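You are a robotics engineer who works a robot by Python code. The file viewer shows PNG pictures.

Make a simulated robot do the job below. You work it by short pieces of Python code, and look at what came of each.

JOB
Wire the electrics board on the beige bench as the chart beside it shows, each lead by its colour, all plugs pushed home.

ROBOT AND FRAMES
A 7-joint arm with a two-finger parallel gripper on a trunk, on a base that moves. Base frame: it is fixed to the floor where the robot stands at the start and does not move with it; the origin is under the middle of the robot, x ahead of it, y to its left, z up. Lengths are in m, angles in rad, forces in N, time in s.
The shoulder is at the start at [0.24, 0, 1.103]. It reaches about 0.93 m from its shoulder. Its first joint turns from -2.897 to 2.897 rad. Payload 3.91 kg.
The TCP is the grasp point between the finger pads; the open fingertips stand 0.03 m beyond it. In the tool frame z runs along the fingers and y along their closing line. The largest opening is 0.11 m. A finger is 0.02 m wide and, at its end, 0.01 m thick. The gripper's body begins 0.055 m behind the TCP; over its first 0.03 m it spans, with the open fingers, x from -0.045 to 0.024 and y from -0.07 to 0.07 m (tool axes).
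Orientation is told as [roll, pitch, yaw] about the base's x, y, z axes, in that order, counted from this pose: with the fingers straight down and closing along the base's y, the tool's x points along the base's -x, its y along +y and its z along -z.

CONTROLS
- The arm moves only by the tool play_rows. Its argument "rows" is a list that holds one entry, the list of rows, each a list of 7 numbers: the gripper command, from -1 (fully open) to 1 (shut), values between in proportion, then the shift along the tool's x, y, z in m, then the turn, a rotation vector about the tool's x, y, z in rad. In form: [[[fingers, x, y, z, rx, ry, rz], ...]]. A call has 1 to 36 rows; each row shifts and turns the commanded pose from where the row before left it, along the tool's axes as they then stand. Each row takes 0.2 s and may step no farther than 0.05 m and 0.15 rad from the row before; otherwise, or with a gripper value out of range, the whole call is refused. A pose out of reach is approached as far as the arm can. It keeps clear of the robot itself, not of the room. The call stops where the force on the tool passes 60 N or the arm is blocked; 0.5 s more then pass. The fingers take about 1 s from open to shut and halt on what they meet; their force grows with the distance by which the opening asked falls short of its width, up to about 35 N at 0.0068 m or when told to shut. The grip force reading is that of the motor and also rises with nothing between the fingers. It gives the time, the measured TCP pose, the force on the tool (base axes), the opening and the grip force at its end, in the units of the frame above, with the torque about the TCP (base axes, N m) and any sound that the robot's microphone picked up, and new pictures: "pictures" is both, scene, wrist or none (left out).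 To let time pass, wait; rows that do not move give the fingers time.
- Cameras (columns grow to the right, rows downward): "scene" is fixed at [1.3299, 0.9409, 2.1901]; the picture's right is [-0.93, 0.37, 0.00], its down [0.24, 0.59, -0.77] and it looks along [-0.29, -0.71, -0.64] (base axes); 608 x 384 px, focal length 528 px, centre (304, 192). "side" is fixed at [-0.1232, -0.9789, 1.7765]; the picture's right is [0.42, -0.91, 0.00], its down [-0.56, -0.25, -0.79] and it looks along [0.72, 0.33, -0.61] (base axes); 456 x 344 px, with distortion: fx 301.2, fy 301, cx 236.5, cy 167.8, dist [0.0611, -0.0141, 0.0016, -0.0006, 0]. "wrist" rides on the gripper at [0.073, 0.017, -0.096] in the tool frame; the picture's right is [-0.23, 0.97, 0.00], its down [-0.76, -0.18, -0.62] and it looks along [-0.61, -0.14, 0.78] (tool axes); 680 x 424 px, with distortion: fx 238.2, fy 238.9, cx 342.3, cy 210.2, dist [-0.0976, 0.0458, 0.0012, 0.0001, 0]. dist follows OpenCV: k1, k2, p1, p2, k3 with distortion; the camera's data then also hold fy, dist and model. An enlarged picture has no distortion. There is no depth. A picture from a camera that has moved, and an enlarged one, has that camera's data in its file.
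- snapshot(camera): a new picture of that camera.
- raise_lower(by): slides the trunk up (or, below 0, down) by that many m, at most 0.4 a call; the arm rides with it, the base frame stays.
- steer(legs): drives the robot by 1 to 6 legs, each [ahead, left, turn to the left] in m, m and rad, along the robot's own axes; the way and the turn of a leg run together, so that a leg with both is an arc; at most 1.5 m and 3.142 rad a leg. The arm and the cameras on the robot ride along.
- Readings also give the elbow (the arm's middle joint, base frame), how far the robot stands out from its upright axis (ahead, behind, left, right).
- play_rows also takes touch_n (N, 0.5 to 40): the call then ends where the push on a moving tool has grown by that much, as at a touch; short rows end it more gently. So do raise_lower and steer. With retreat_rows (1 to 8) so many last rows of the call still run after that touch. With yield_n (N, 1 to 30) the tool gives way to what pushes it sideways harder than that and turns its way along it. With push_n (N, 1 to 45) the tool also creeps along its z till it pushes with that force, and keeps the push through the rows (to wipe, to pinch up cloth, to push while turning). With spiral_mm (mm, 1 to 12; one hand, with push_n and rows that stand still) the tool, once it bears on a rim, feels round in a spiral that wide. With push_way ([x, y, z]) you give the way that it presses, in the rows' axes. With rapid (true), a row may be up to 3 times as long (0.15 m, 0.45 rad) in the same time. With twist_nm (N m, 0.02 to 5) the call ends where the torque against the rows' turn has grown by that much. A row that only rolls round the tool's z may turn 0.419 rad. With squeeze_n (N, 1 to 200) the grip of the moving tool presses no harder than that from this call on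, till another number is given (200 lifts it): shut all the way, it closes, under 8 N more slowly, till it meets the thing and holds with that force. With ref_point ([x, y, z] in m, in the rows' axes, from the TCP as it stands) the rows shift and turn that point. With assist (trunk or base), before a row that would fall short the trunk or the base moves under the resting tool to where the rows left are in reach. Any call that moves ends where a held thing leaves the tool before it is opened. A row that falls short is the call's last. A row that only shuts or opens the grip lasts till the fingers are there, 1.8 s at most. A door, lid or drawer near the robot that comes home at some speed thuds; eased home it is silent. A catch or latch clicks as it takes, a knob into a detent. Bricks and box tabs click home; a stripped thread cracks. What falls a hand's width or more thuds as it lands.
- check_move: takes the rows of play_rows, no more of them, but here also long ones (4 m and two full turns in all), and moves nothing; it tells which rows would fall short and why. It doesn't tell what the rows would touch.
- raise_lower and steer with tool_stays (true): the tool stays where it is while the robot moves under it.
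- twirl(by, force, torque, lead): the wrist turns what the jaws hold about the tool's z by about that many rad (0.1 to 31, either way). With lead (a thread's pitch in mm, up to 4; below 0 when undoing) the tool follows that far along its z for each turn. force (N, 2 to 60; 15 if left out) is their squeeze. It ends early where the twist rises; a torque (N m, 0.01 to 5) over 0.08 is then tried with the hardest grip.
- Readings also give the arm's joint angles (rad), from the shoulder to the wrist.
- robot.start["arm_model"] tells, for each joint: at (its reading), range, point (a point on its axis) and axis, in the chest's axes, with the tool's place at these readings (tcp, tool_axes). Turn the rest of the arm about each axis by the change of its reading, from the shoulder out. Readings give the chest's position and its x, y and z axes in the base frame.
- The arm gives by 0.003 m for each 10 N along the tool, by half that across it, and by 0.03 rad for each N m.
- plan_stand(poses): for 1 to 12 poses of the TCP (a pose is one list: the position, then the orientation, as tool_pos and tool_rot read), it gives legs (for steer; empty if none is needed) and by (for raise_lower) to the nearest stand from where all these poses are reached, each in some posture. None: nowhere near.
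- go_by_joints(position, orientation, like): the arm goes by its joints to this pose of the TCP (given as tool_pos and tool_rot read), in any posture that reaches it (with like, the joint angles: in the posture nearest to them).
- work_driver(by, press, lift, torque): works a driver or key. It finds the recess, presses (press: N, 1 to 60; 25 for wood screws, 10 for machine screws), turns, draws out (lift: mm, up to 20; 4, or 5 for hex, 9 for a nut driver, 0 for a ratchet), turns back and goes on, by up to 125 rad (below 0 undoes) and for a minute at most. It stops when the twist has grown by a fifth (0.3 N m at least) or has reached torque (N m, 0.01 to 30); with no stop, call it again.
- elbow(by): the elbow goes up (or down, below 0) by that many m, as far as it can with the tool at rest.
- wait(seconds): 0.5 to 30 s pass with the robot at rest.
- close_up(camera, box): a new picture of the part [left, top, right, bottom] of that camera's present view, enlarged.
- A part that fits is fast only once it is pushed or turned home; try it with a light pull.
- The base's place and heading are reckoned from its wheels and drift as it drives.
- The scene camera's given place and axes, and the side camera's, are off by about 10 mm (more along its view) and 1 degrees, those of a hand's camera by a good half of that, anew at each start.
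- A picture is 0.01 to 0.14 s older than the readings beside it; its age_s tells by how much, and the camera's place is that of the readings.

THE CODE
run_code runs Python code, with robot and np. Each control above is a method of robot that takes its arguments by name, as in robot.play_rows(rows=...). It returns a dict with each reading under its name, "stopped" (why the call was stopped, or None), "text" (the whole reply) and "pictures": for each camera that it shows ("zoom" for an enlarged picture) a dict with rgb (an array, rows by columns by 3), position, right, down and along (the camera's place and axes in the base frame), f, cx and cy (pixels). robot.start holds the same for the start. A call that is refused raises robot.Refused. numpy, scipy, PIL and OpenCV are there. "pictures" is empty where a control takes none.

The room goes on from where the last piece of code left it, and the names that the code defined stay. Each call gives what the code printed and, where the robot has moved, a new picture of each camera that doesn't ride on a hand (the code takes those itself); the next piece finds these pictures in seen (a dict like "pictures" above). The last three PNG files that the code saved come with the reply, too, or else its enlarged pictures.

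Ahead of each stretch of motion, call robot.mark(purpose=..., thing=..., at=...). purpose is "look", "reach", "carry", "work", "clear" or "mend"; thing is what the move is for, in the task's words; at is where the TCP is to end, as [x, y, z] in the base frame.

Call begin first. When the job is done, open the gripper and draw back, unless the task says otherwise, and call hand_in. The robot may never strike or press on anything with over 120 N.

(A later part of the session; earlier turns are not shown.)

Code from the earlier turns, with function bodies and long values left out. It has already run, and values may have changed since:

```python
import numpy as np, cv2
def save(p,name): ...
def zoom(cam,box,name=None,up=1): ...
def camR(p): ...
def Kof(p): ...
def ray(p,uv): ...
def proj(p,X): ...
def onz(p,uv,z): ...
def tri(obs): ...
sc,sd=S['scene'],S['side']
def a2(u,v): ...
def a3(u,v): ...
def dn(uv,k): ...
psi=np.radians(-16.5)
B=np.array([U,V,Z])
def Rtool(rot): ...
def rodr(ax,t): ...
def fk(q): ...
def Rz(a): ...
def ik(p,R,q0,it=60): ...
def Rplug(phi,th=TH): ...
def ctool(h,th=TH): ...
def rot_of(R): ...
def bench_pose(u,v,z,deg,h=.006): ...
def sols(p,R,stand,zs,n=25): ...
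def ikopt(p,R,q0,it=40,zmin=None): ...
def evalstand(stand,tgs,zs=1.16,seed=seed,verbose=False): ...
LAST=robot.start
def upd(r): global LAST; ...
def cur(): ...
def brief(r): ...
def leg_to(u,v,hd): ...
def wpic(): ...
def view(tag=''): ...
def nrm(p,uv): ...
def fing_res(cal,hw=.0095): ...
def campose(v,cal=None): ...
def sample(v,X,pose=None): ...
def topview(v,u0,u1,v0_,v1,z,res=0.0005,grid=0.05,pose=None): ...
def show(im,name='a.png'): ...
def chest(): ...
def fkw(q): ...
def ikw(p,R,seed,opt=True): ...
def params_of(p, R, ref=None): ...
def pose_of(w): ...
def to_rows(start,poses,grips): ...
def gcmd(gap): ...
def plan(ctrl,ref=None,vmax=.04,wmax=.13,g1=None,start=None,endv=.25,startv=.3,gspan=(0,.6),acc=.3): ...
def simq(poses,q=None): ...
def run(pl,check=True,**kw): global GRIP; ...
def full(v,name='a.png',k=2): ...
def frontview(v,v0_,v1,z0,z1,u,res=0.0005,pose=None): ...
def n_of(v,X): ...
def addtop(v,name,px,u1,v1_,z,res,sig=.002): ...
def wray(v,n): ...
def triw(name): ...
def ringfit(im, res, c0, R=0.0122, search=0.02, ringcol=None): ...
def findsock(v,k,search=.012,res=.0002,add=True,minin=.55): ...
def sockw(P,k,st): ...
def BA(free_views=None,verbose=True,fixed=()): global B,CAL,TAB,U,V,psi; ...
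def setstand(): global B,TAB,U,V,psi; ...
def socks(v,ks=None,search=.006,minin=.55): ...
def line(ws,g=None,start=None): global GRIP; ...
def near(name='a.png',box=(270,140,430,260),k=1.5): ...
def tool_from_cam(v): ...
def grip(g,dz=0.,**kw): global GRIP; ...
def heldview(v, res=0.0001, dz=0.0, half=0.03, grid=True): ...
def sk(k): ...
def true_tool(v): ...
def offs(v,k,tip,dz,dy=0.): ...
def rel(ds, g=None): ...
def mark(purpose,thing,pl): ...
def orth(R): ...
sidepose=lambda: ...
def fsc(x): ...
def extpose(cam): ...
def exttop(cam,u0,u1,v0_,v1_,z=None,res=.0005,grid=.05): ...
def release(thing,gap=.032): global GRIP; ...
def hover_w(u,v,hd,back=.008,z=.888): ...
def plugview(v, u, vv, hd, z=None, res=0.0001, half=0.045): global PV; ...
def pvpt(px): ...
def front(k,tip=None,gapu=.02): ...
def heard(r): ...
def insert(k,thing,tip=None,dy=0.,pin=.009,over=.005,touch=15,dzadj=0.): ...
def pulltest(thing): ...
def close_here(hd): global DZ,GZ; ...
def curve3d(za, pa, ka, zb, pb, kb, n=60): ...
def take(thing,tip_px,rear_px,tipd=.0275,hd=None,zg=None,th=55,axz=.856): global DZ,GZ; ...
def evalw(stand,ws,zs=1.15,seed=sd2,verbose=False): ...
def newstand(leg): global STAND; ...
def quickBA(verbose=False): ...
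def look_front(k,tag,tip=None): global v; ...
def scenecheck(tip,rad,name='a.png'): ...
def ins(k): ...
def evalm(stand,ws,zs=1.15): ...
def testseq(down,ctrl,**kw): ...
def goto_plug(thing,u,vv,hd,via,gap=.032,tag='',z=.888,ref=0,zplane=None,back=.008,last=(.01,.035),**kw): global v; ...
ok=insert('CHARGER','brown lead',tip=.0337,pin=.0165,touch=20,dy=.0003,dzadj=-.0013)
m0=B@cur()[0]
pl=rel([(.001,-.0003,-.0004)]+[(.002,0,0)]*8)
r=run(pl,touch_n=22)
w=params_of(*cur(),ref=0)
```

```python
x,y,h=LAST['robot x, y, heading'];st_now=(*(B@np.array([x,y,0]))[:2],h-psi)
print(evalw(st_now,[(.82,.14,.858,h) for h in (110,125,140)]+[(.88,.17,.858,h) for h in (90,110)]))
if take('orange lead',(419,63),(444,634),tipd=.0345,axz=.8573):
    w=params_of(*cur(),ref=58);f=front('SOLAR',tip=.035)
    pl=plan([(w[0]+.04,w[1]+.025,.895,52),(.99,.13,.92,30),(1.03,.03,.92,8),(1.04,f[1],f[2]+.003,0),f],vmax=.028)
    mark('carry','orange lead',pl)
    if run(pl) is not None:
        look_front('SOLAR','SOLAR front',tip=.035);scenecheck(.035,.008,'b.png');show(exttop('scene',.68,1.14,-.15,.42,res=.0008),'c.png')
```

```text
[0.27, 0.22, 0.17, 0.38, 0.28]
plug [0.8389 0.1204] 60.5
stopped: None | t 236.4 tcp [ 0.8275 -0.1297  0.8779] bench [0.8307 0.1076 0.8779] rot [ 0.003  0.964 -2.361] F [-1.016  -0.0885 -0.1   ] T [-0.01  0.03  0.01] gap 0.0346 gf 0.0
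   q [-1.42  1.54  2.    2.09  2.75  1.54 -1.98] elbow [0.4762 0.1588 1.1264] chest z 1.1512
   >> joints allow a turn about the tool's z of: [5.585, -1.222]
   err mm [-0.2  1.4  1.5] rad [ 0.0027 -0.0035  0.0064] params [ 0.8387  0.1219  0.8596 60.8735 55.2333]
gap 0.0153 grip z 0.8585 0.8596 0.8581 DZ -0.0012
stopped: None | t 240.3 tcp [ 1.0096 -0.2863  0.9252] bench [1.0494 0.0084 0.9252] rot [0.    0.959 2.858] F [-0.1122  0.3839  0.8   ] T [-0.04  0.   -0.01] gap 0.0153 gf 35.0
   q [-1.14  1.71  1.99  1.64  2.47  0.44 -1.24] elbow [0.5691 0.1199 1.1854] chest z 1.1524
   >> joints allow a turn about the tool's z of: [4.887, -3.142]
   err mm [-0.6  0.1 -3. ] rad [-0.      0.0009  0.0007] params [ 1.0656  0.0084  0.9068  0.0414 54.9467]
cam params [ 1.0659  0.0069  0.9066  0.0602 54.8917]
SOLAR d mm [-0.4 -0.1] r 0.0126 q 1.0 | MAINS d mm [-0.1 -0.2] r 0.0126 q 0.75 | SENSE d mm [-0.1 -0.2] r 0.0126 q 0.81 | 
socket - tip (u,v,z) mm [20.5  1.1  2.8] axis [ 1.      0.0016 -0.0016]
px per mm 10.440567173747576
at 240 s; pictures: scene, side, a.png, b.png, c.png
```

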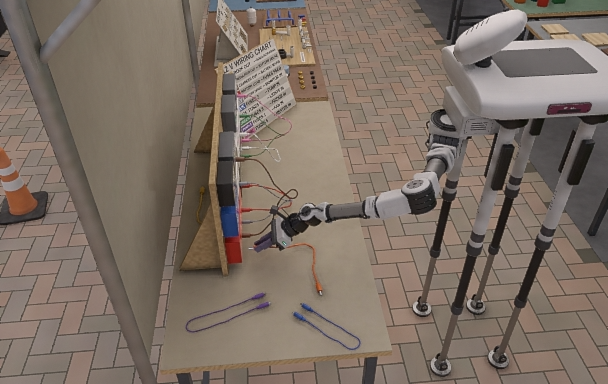

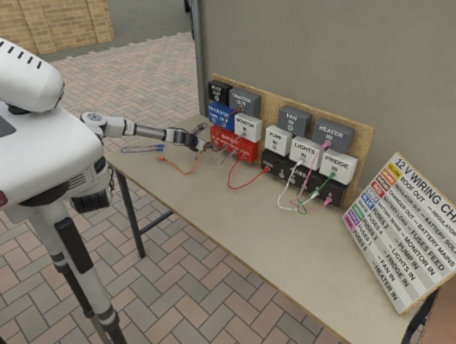

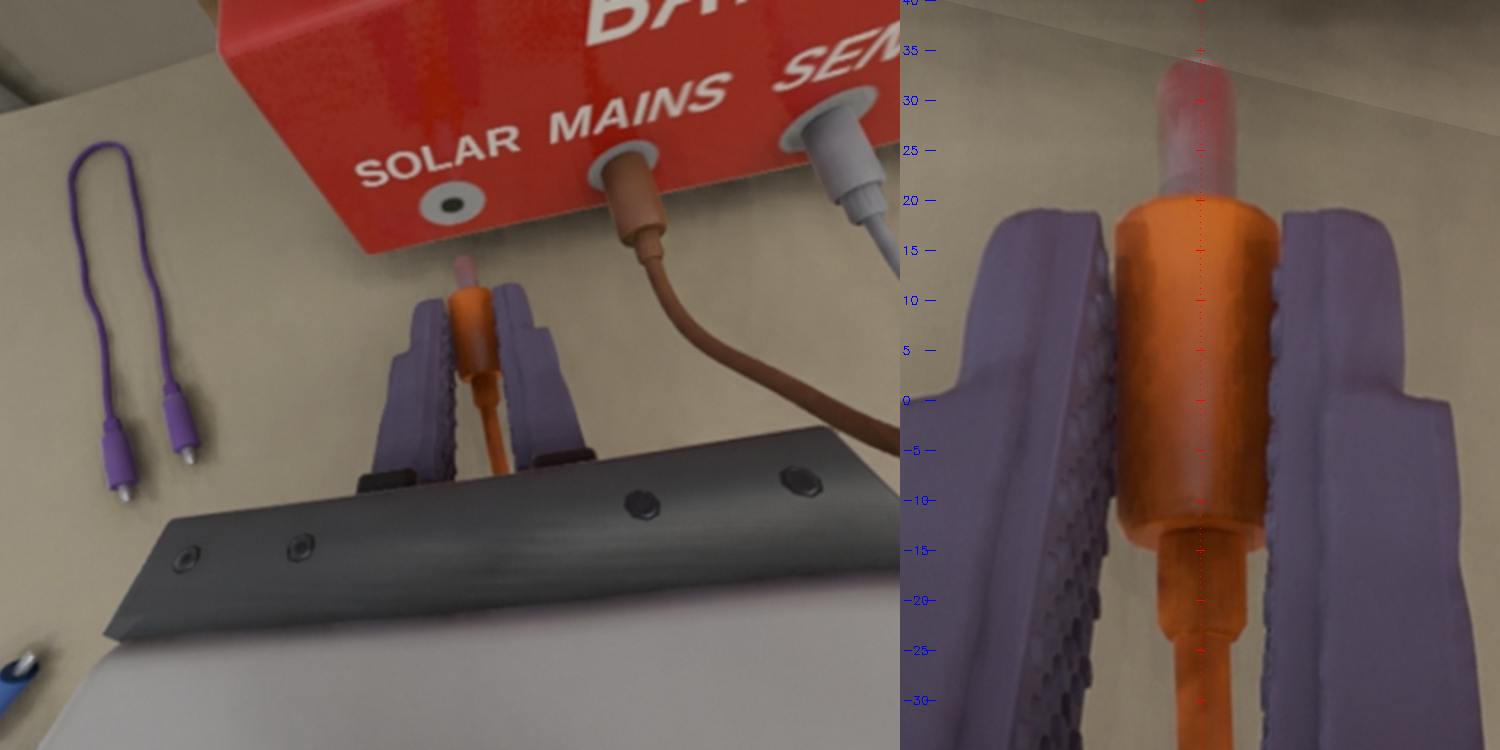

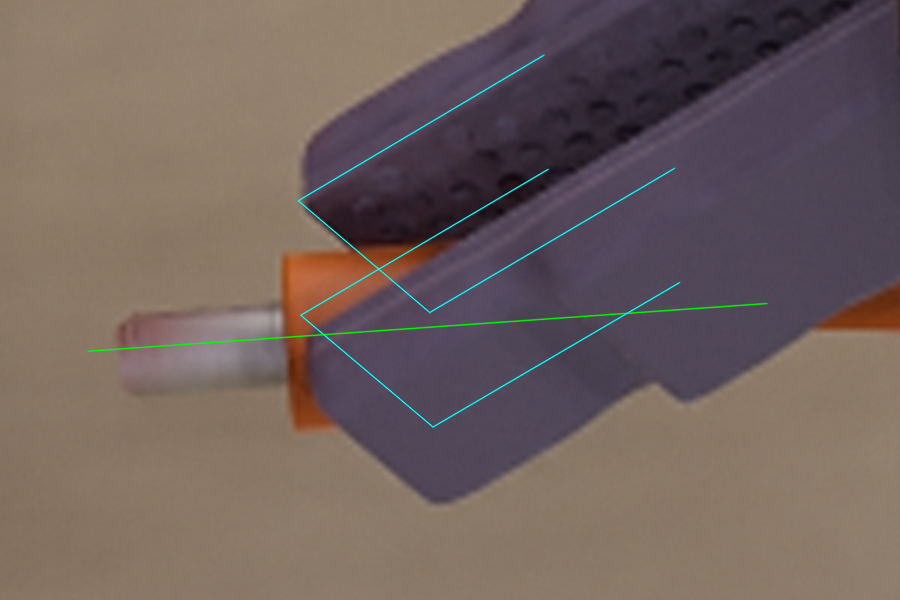

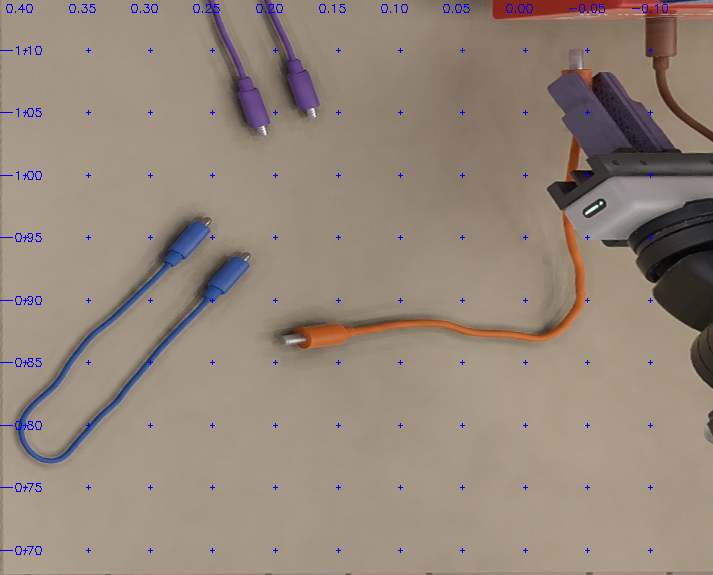

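```python
ok=insert('SOLAR','orange lead',tip=.0327,pin=.0165,touch=22,dy=-.0004,dzadj=-.001);print(ok)
near('a.png',k=1)
show(exttop('scene',.78,1.14,-.1,.32,res=.0006),'b.png')
```

```text
socket - tip (u,v,z) mm [22.8  0.7  2.8] axis [ 1.      0.0016 -0.0016]
stopped: None | t 243.8 tcp [ 1.0473 -0.2978  0.9278] bench [1.0888 0.0084 0.9278] rot [0.    0.947 2.86 ] F [-12.0646   0.6369  -0.1   ] T [ 0.08  0.16 -0.02] gap 0.0153 gf 35.0
   q [-1.    1.74  2.06  1.47  2.33  0.35 -1.19] elbow [0.6053 0.0936 1.202 ] chest z 1.1539
   >> joints allow a turn about the tool's z of: [5.061, -3.142]
   >> heard: snap
   err mm [-4.9 -1.1  0.8] rad [-0.     0.012  0.002] params 
depth mm 16.6 of 16.5 ['heard: snap']
pull: F [ 2.8408  0.4042 -2.38  ] moved mm -0.1 [] None
True
at 245 s; pictures: scene, side, a.png, b.png
```

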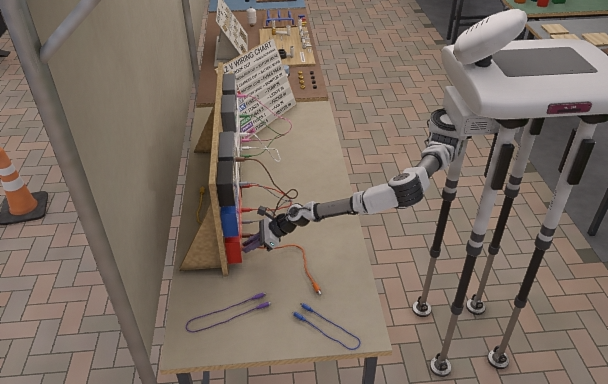

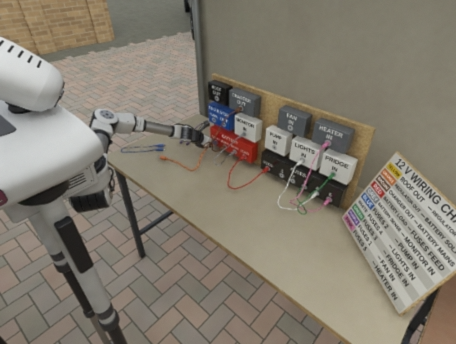

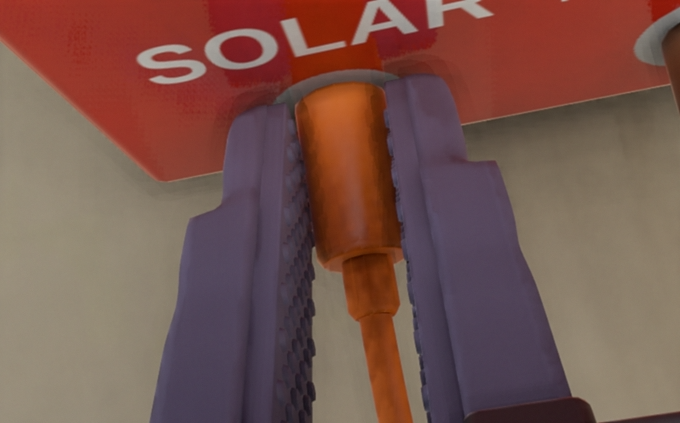

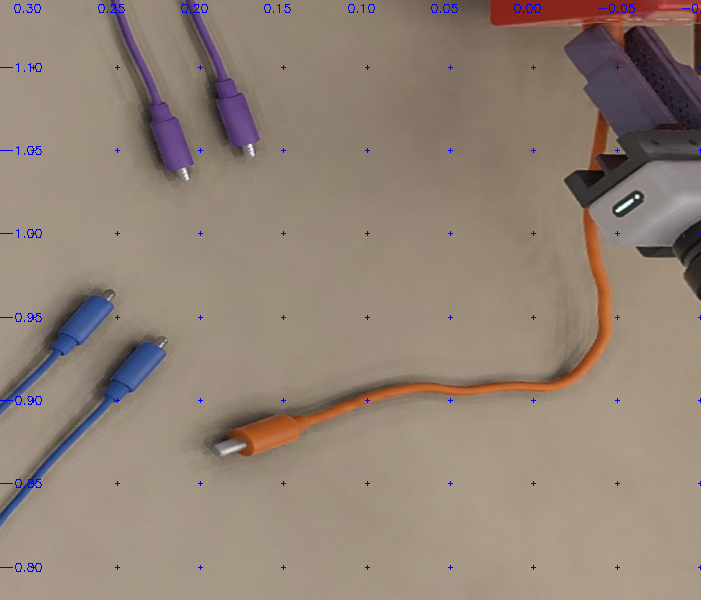

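```python
release('orange lead',.036)
w=params_of(*cur(),ref=0)
goto_plug('orange lead',.881,.157,101,[(w[0]-.06,w[1]+.005,w[2]+.045,3),(.96,.12,.975,45),(.895,.155,.96,90)],gap=.036,tag='orange2 hover',z=.892,zplane=TAB+.008,last=(.0,.03))
```

```text
released: gap 0.0365 F [ 0.3605 -0.5197 -0.3   ] []
17 rows; sim end [-1.03  1.57  1.9   1.53  2.29  1.89 -2.26  0.  ]
stopped: None | t 249.6 tcp [ 0.8887 -0.1199  0.909 ] bench [0.8866 0.1345 0.909 ] rot [ 0.002  0.961 -1.661] F [ 0.9246 -0.6671  0.1   ] T [ 0.01 -0.04  0.  ] gap 0.0365 gf 0.1
   q [-0.99  1.66  2.01  1.52  2.16  1.8  -2.33] elbow [0.6119 0.0903 1.1743] chest z 1.1562
   >> joints allow a turn about the tool's z of: [5.411, -0.873]
   err mm [ 1.   1.4 -1.4] rad [ 0.0013 -0.0009  0.0009] params [  0.8835   0.1506   0.8906 101.0507  55.0613]
at 250 s; pictures: scene, side, a.png
```

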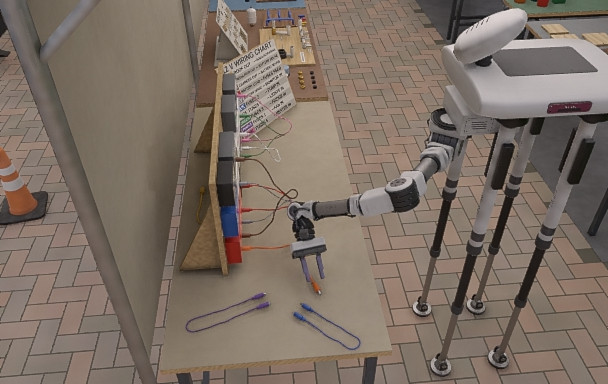

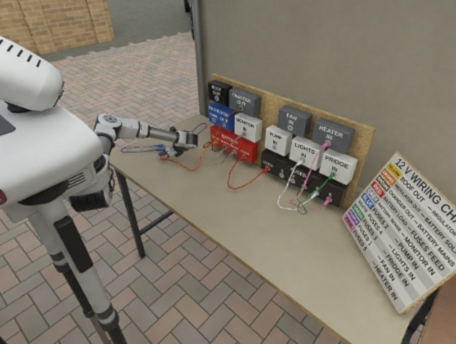

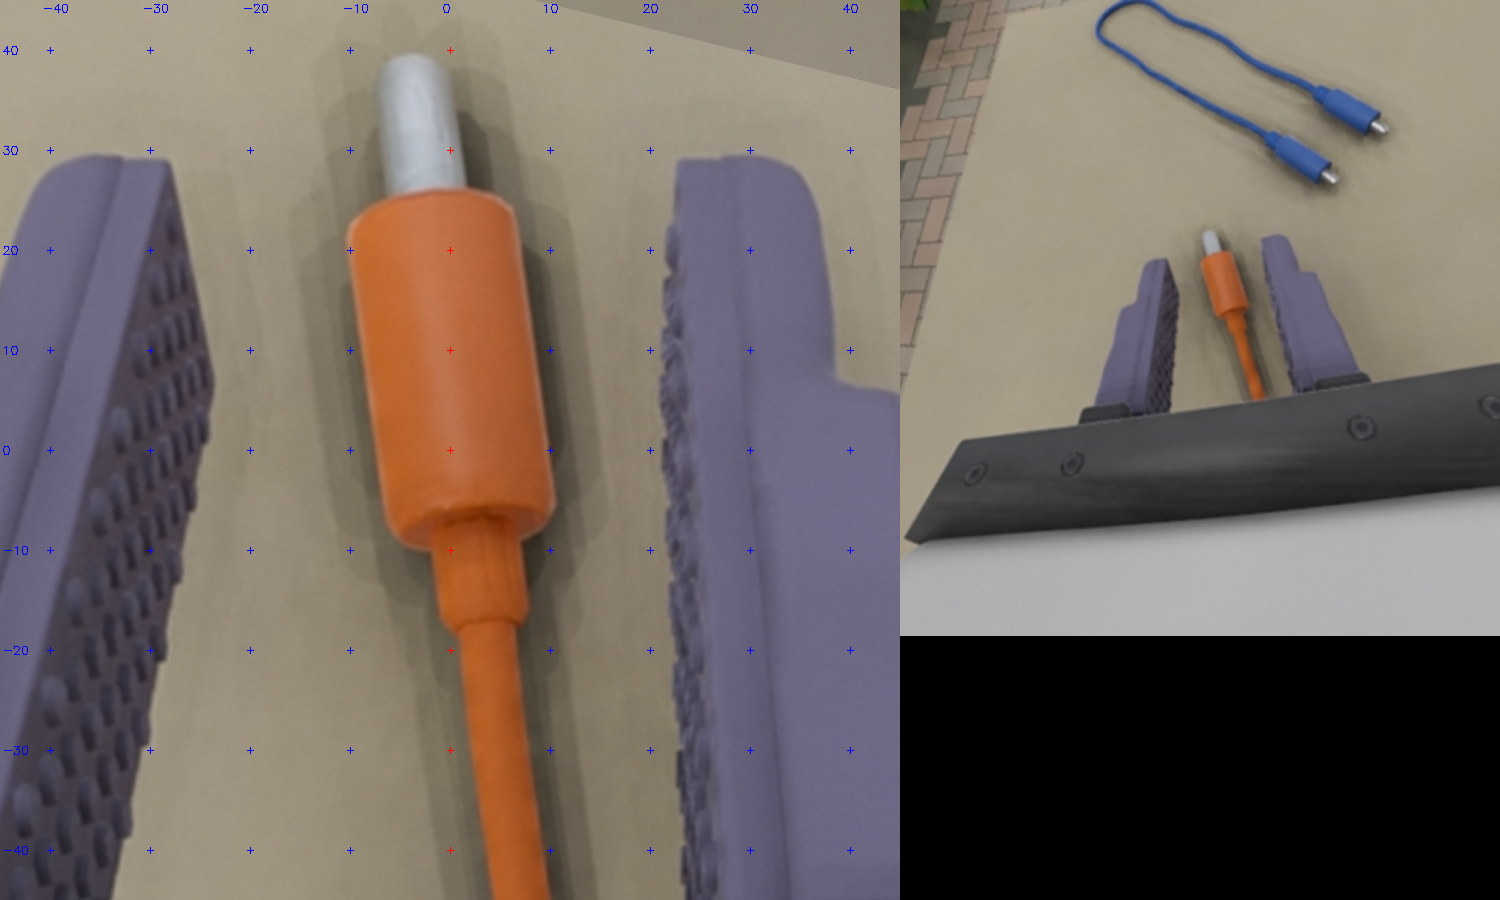

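```python
if take('orange lead',(410,61),(487,625),tipd=.0355,hd=102,axz=.858):
    w=params_of(*cur(),ref=100);f=front('REGOUT',tip=.035)
    pl=plan([(w[0]+.01,w[1],.93,90),(.95,.09,1.04,40),(1.0,-.035,1.05,3),(1.035,f[1],f[2],0),f],vmax=.033)
    mark('carry','orange lead',pl)
    if run(pl) is not None:
        look_front('REGOUT','REGOUT front',tip=.035);scenecheck(.035,.008,'b.png')
```

```text
plug [0.8811 0.1608] 108.8
stopped: None | t 251.7 tcp [ 0.8885 -0.1109  0.8754] bench [0.8839 0.1431 0.8754] rot [ 0.001  0.959 -1.647] F [-0.3722  0.2037 -0.4   ] T [ 0.01  0.03 -0.01] gap 0.0365 gf 0.0
   q [-0.98  1.61  2.05  1.47  2.19  1.76 -2.35] elbow [0.6162 0.09   1.1569] chest z 1.1562
   >> joints allow a turn about the tool's z of: [5.411, -0.873]
   err mm [-0.6 -1.7 -1. ] rad [-0.0008 -0.0008 -0.0017] params [  0.8805   0.1591   0.857  101.8998  54.9467]
gap 0.0156 grip z 0.8573 0.8571 0.8568 DZ 0.0007
stopped: None | t 256.6 tcp [ 0.9936 -0.3429  1.0576] bench [ 1.0499 -0.05    1.0576] rot [0.003 0.957 2.856] F [-0.6882  0.2154 -0.7   ] T [-0.01 -0.06 -0.01] gap 0.0156 gf 35.0
   q [-1.14  1.87  1.78  1.75  2.13  0.61 -1.07] elbow [0.5663 0.1076 1.2562] chest z 1.1544
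   >> joints allow a turn about the tool's z of: [4.363, -3.142]
   err mm [-0.2  1.1  1.7] rad [-0.0017  0.0029 -0.0033] params [ 1.0662 -0.0501  1.0392 -0.1909 54.8322]
cam params [ 1.0656 -0.0507  1.0381 -0.3209 54.6673]
PANEL d mm [-0.1 -0.2] r 0.0126 q 1.0 | REGOUT d mm [-0.2 -0.3] r 0.0126 q 1.0 | MONITOR d mm [-0.6 -0.6] r 0.0126 q 0.82 | SOLAR d mm [ 0.1 -1. ] r 0.0129 q 0.42 | MAINS d mm [-3.7 -1.8] r 0.0137 q 0.18 | SENSE d mm [-0.4 -1.3] r 0.0128 q 0.81 | LOAD d mm [-0.6 -1.3] r 0.0128 q 0.71 | FEED d mm [-1.1 -1.3] r 0.0126 q 0.74 | 
socket - tip (u,v,z) mm [20.5 -0.5 -0.4] axis [ 1.     -0.0048 -0.0054]
px per mm 10.679138690405155
at 257 s; pictures: scene, side, a.png, b.png
```

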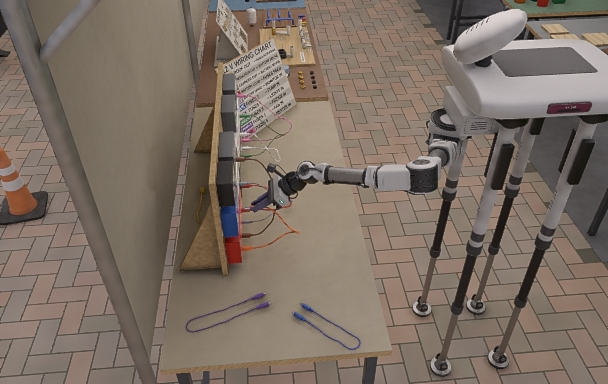

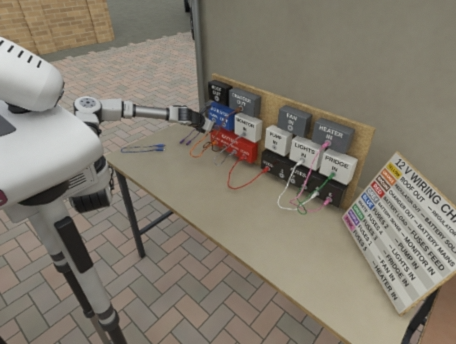

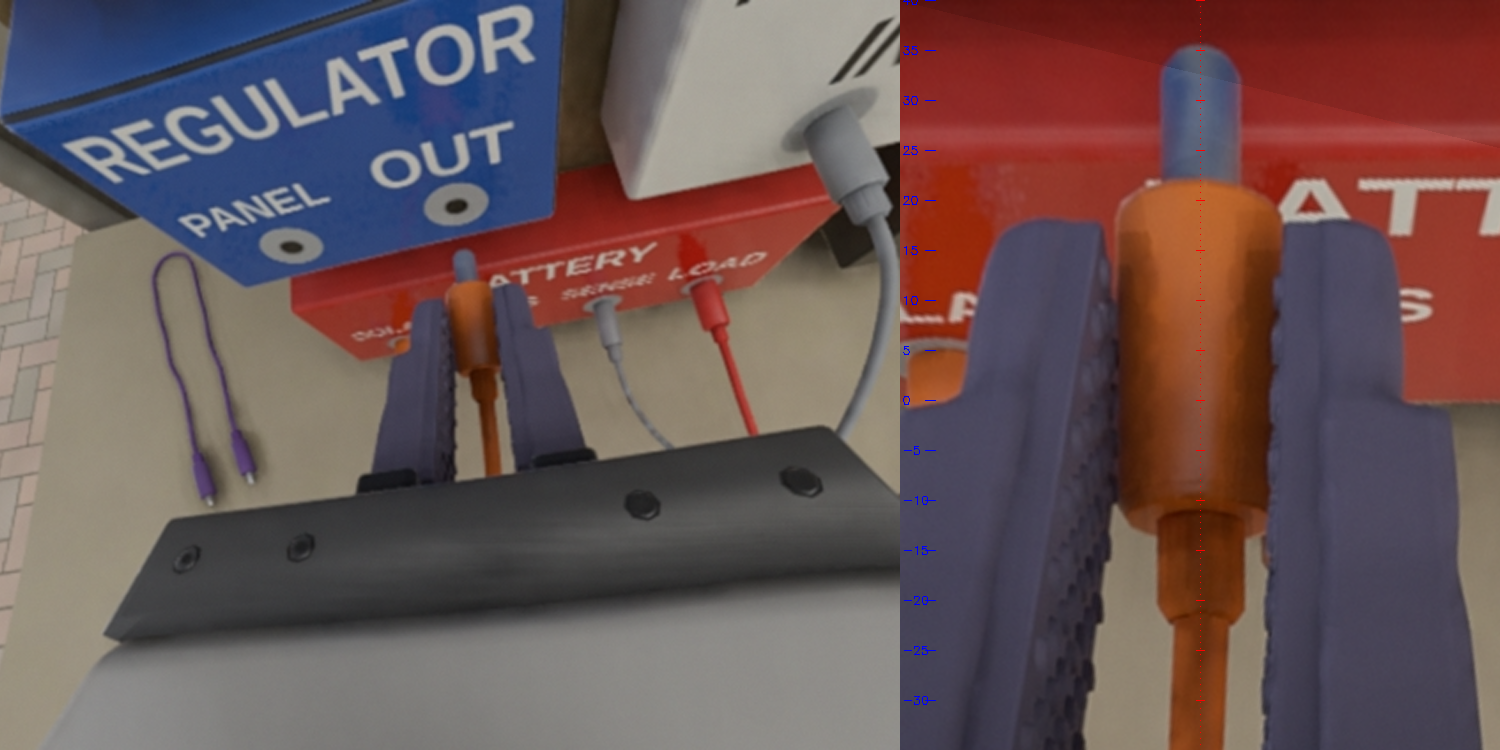

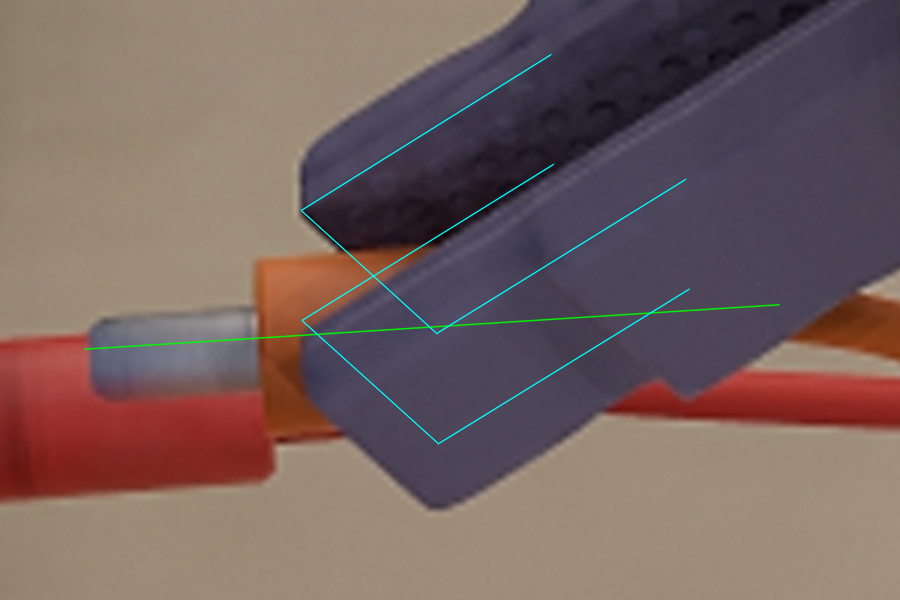

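```python
ok=insert('REGOUT','orange lead',tip=.0348,pin=.0165,touch=22,dzadj=-.0001);print(ok)
near('a.png',k=1)
show(exttop('scene',1.0,1.45,-.6,.5,res=.0008),'b.png')
zp1=zoom('side',[180,0,240,135]);zp2=zoom('scene',[0,0,220,384])
show(np.hstack([cv2.resize(zp1['rgb'],None,fx=1.5,fy=1.5)[:520],cv2.resize(zp2['rgb'],None,fx=1.5,fy=1.5)[:520]]),'c.png')
```

```text
socket - tip (u,v,z) mm [20.7 -0.5 -0.4] axis [ 1.     -0.0048 -0.0054]
stopped: None | t 260.0 tcp [ 1.0297 -0.3541  1.0569] bench [ 1.0878 -0.0494  1.0569] rot [0.002 0.953 2.859] F [-13.6286   0.2682  -2.3   ] T [0.08 0.19 0.04] gap 0.0156 gf 34.8
   q [-1.03  1.86  1.8   1.6   2.05  0.59 -0.99] elbow [0.5953 0.0886 1.2461] chest z 1.1544
   >> joints allow a turn about the tool's z of: [4.363, -2.967]
   >> heard: snap
   err mm [-4.4 -0.1 -0.2] rad [0.0006 0.004  0.0038] params 
depth mm 17.1 of 16.5 ['heard: snap']
pull: F [ 4.6137  1.5018 -0.63  ] moved mm -0.2 [] None
True
at 261 s; pictures: scene, side, a.png, b.png, c.png
```

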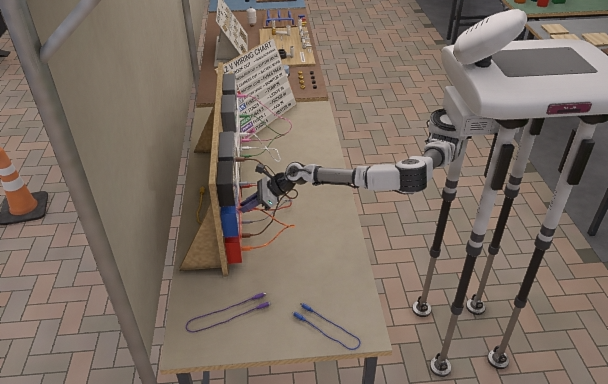

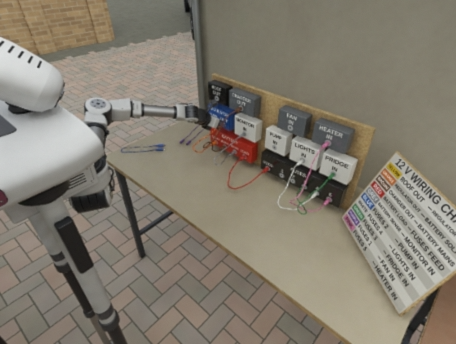

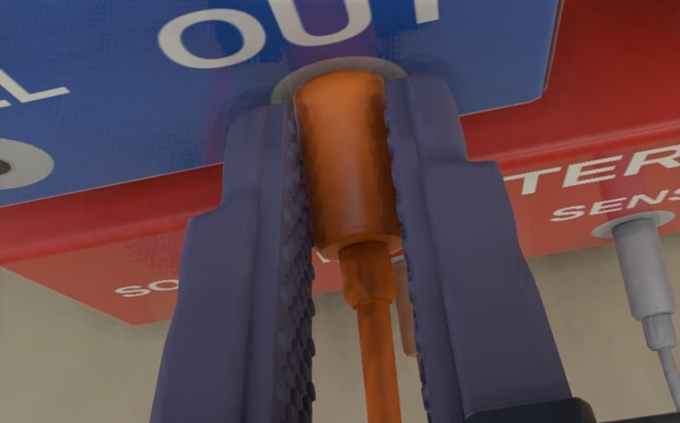

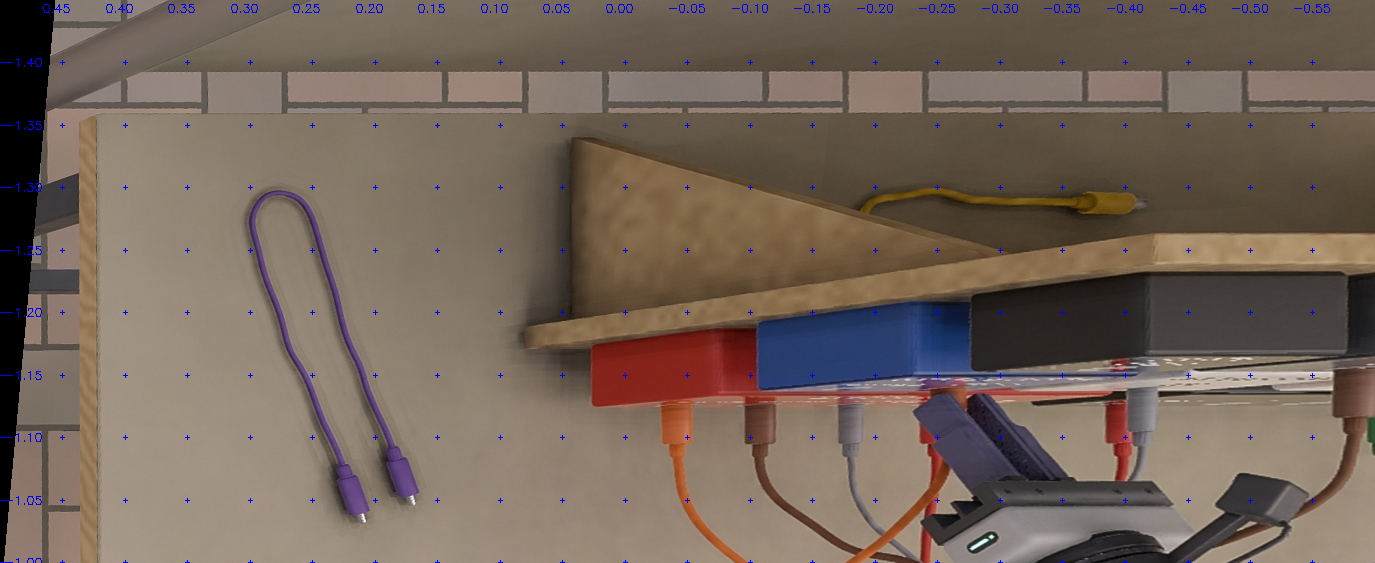

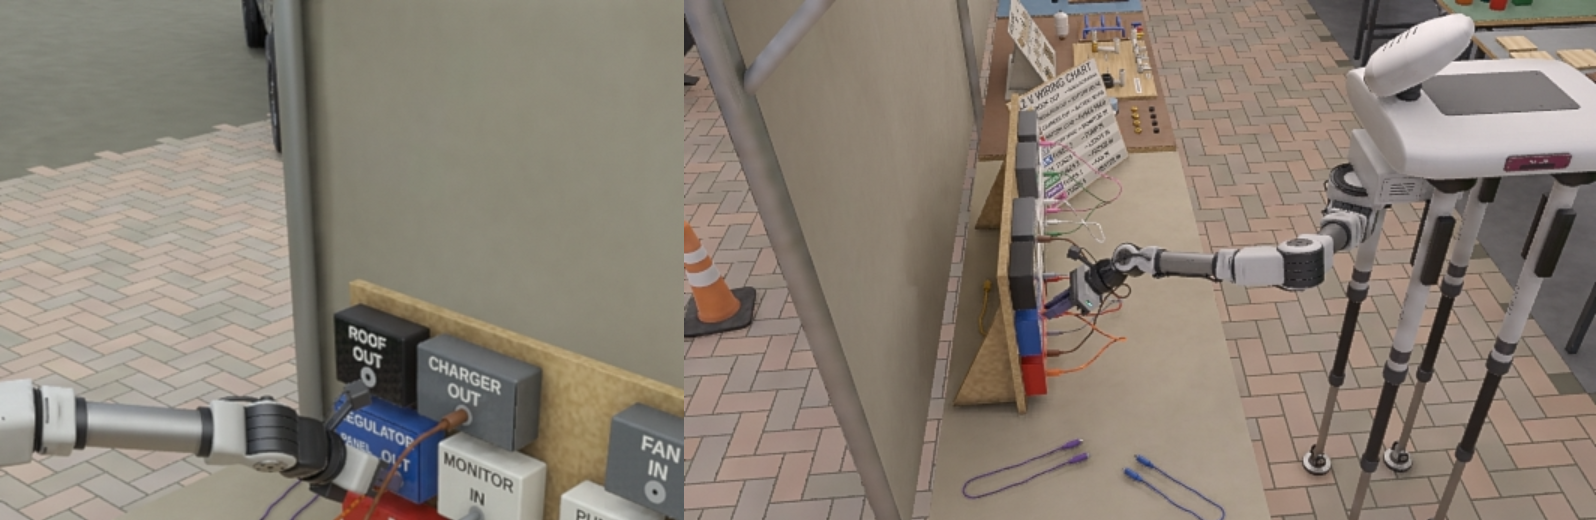

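```python
def eray(cam,z,px,k):
    t,R=extpose(cam);d=R@np.r_[nrm(z,dn(px,k))[0],1];return B@t,B@d/np.linalg.norm(d)
def plane(cam,z,p1,p2,k):
    t,a=eray(cam,z,p1,k);_,b=eray(cam,z,p2,k);n=np.cross(a,b);return n/np.linalg.norm(n),t
n1,t1=plane('scene',zp2,(61,130),(221,500),1.5);n2,t2=plane('side',zp1,(290,10),(312,390),1.5)
print('cams',t1,t2)
for z in (0,.85,1.3,1.8): print('pole',z,np.linalg.solve(np.array([n1[:2],n2[:2]]),[n1@t1-n1[2]*z,n2@t2-n2[2]*z]))
for px in [(232,470),(262,300),(292,150),(297,145)]:
    t,d=eray('scene',zp2,px,1.5);print('wall foot',t+d*(0-t[2])/d[2])
# far pole and brace
for px in [(297,140),(280,10)]:
    t,d=eray('scene',zp2,px,1.5);print('far pole at u=1.62',t+d*(1.62-t[0])/d[0])
# floor seen past the bench's left end
for nm,px in {'img bottom left':(165,383),'img bottom right':(395,383)}.items():
    t,d=eray('scene',sc,px,1);print(nm,t+d*(0-t[2])/d[2])
zq=zoom('side',[0,0,230,175],'a.png',2.5)
zr=zoom('scene',[100,300,420,384],'b.png',2)
print(LAST['stands out'],LAST['trunk travel left (down, up)'])
```

```text
cams [1.0082 1.2937 2.2152] [ 0.1561 -0.9697  1.7742]
pole 0 [1.3404 0.3397]
pole 0.85 [1.3723 0.375 ]
pole 1.3 [1.3892 0.3937]
pole 1.8 [1.4079 0.4145]
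wall foot [ 1.6476 -0.4612  0.    ]
wall foot [ 1.636  -1.3627  0.    ]
wall foot [ 1.5998 -2.6465  0.    ]
wall foot [ 1.5759 -2.6999  0.    ]
far pole at u=1.62 [ 1.62   -3.0428 -0.1562]
far pole at u=1.62 [ 1.62   -3.1592  0.5948]
img bottom left [ 1.5482 -0.0579  0.    ]
img bottom right [0.4994 0.0383 0.    ]
[0.969, 0.34, 0.359, 0.34] [-0.669, 0.014]
at 261 s; pictures: a.png, b.png
```

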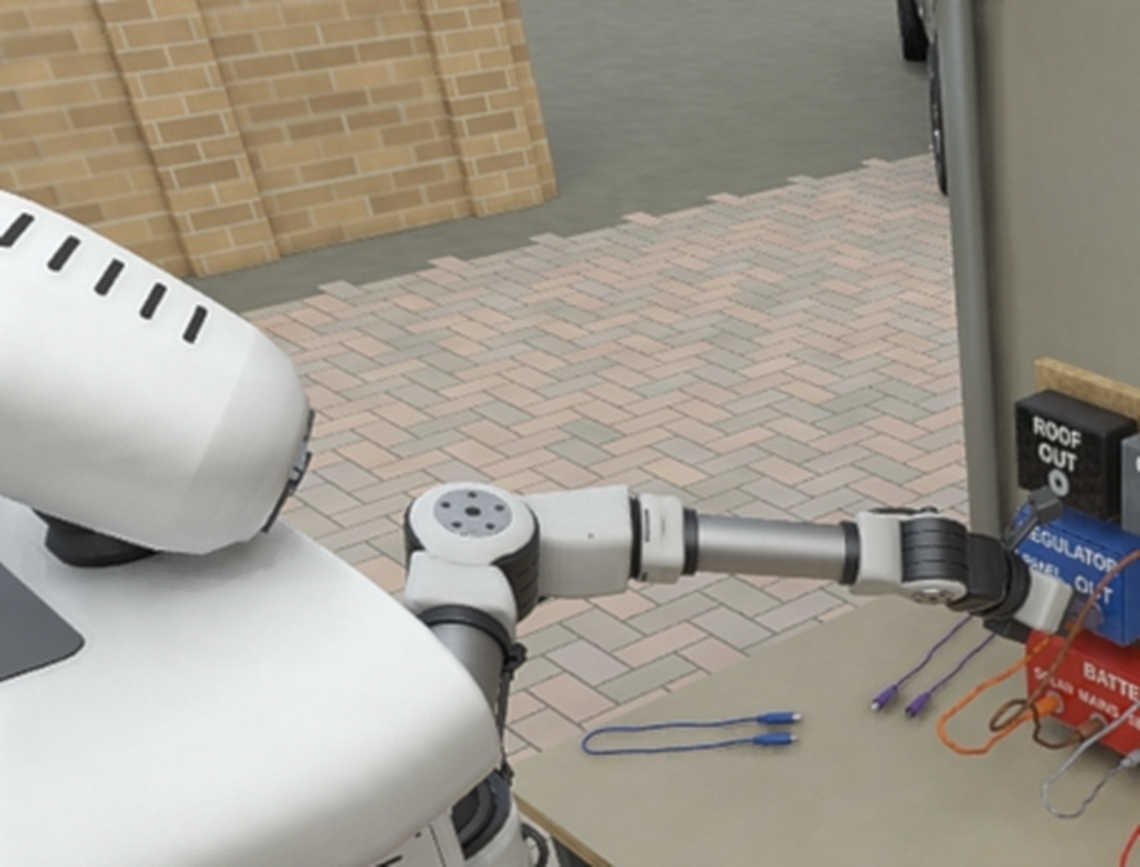

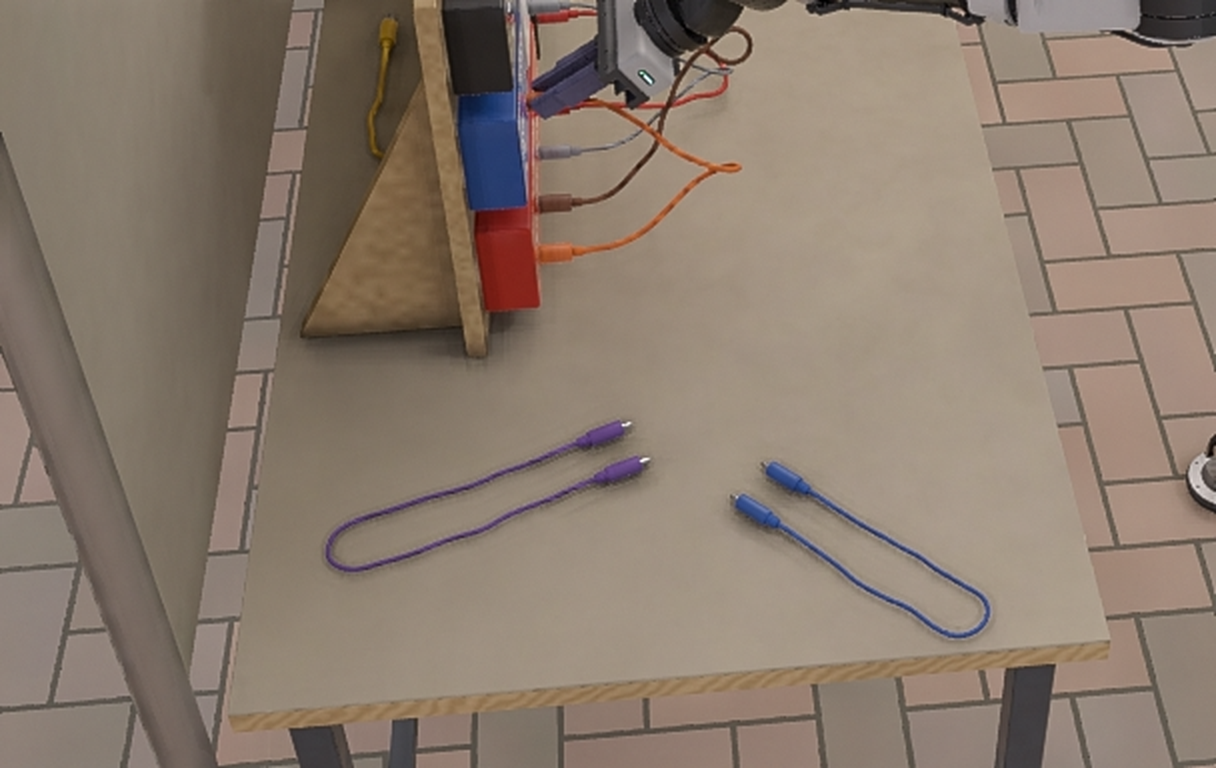

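```python
print(evalm(st_now,[(.917,.24,.858,h) for h in (-45,-36,-30)]))
release('orange lead',.034)
w=params_of(*cur(),ref=0)
goto_plug('blue lead',.9175,.2395,-35,[(w[0]-.06,w[1],w[2]+.04,0),(.97,.07,1.09,-8),(.91,.23,1.0,-30)],gap=.032,tag='blue hover',back=.004,last=(.0,.035))
```

```text
[0.61 0.73 0.72]
released: gap 0.0345 F [ 0.6093 -0.6548  0.3   ] []
14 rows; sim end [-1.46  1.29  1.45  0.97  0.94  1.15  1.34  0.  ]
stopped: None | t 265.2 tcp [ 0.9368 -0.013   0.9056] bench [0.9025 0.2517 0.9056] rot [-0.001  0.963  2.238] F [-0.8917 -0.1578  0.3   ] T [ 0.   -0.01  0.01] gap 0.0323 gf 0.0
   q [-1.44  1.26  1.4   0.96  0.99  1.18  1.34] elbow [0.4664 0.1462 1.0507] chest z 1.1521
   >> joints allow a turn about the tool's z of: [1.745, -4.887]
   err mm [ 1.6  0.5 -0.8] rad [-0.0013 -0.0028 -0.0061] params [  0.9158   0.2422   0.8873 -35.3478  55.1759]
at 265 s; pictures: scene, side, a.png
```

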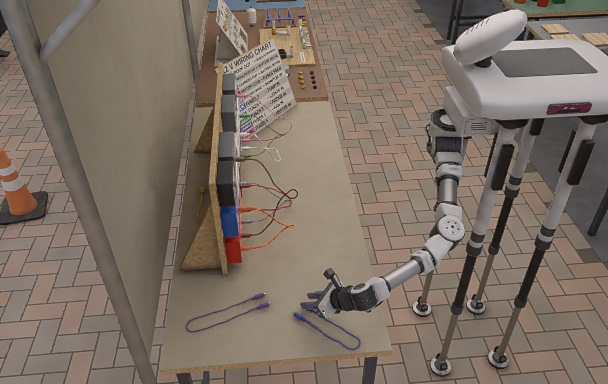

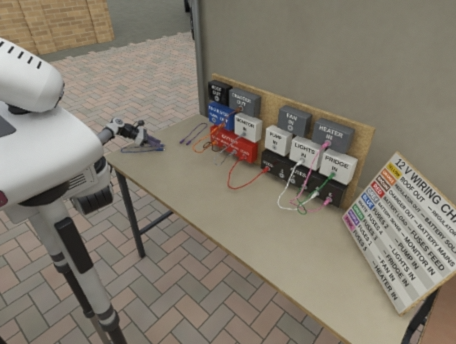

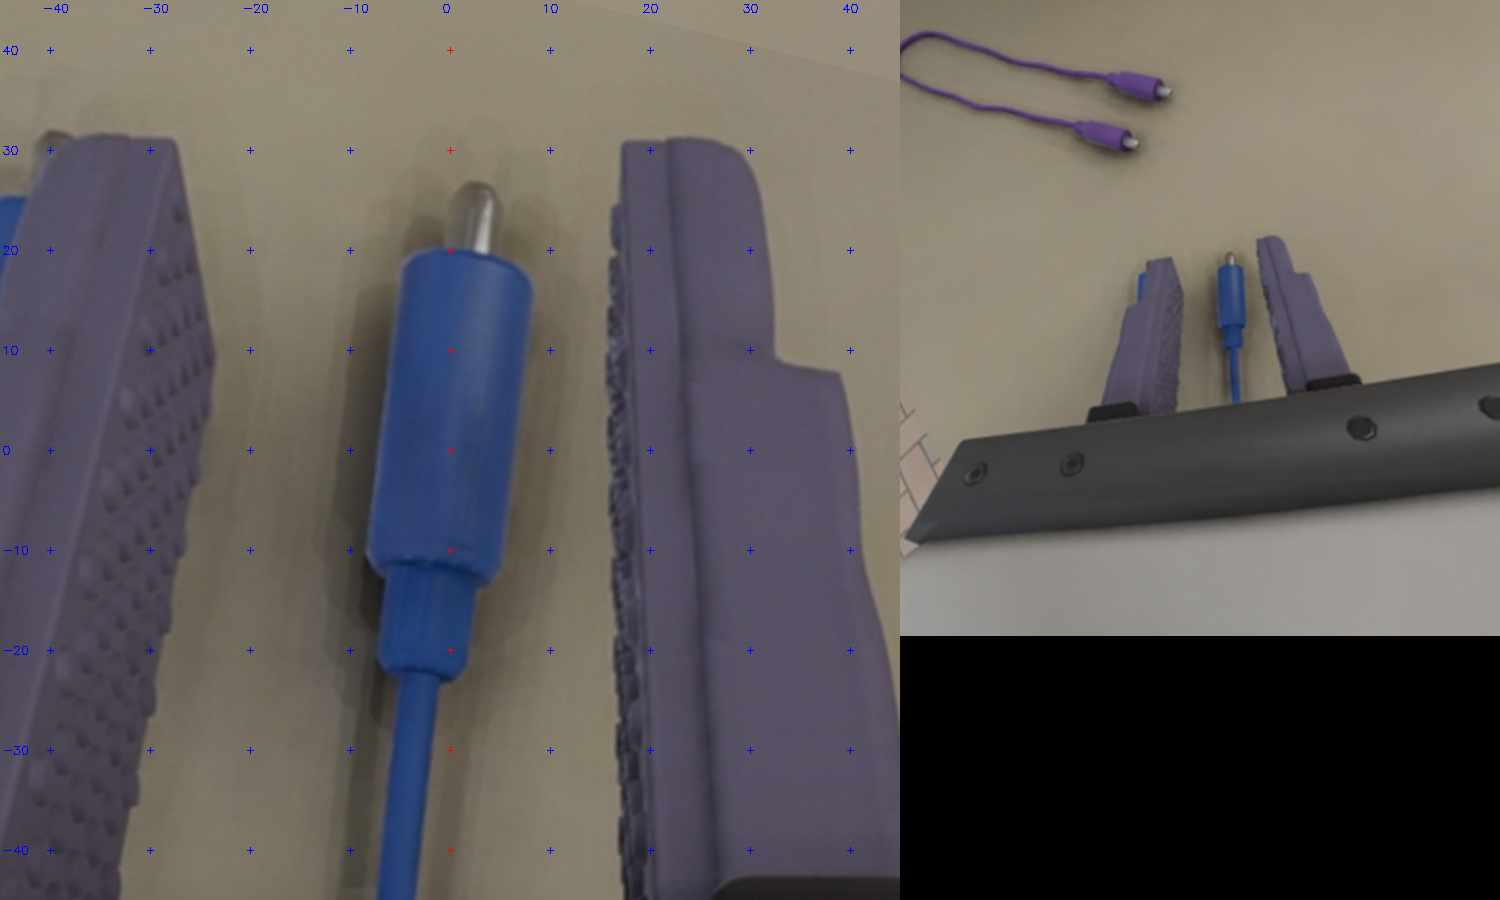

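```python
if take('blue lead',(477,182),(420,675),hd=-38,axz=.8563):
    w=params_of(*cur(),ref=-38)
    pl=plan([(w[0]-.01,w[1]-.01,.95,-38),(.87,.15,1.09,-38),(.86,-.04,1.13,-35)],vmax=.033)
    mark('carry','blue lead',pl);run(pl)
    za=zoom('scene',[235,170,395,350],'a.png',1.5);zb=zoom('side',[110,90,260,220],'b.png',2)
```

```text
plug [0.9173 0.2402] -41.6
stopped: None | t 267.2 tcp [ 0.9385 -0.015   0.8759] bench [0.9047 0.2502 0.8759] rot [-0.004  0.963  2.191] F [0. 0. 0.] T [-0.03  0.    0.  ] gap 0.0323 gf 0.1
   q [-1.39  1.23  1.39  0.84  0.98  1.23  1.44] elbow [0.4885 0.1369 1.0394] chest z 1.1521
   >> joints allow a turn about the tool's z of: [1.571, -4.712]
   err mm [ 0.1  0.  -0.5] rad [-0.0001 -0.0038  0.0017] params [  0.9176   0.2402   0.8576 -37.8996  55.1761]
gap 0.012 grip z 0.8573 0.8576 0.8563 DZ -0.001
stopped: None | t 271.5 tcp [ 0.8046 -0.268   1.1486] bench [ 0.8475 -0.0303  1.1486] rot [0.009 0.961 2.254] F [ 0.2483 -0.1355 -0.3   ] T [-0.04  0.03  0.01] gap 0.012 gf 34.9
   q [-1.72  1.68  1.33  2.07  1.08  0.8   0.32] elbow [0.3676 0.1679 1.206 ] chest z 1.1546
   >> joints allow a turn about the tool's z of: [2.793, -1.222]
   err mm [0.9 0.4 0.2] rad [-0.0048  0.0021  0.0017] params [  0.8608  -0.0397   1.1302 -34.9008  55.0627]
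at 272 s; pictures: scene, side, a.png, b.png
```

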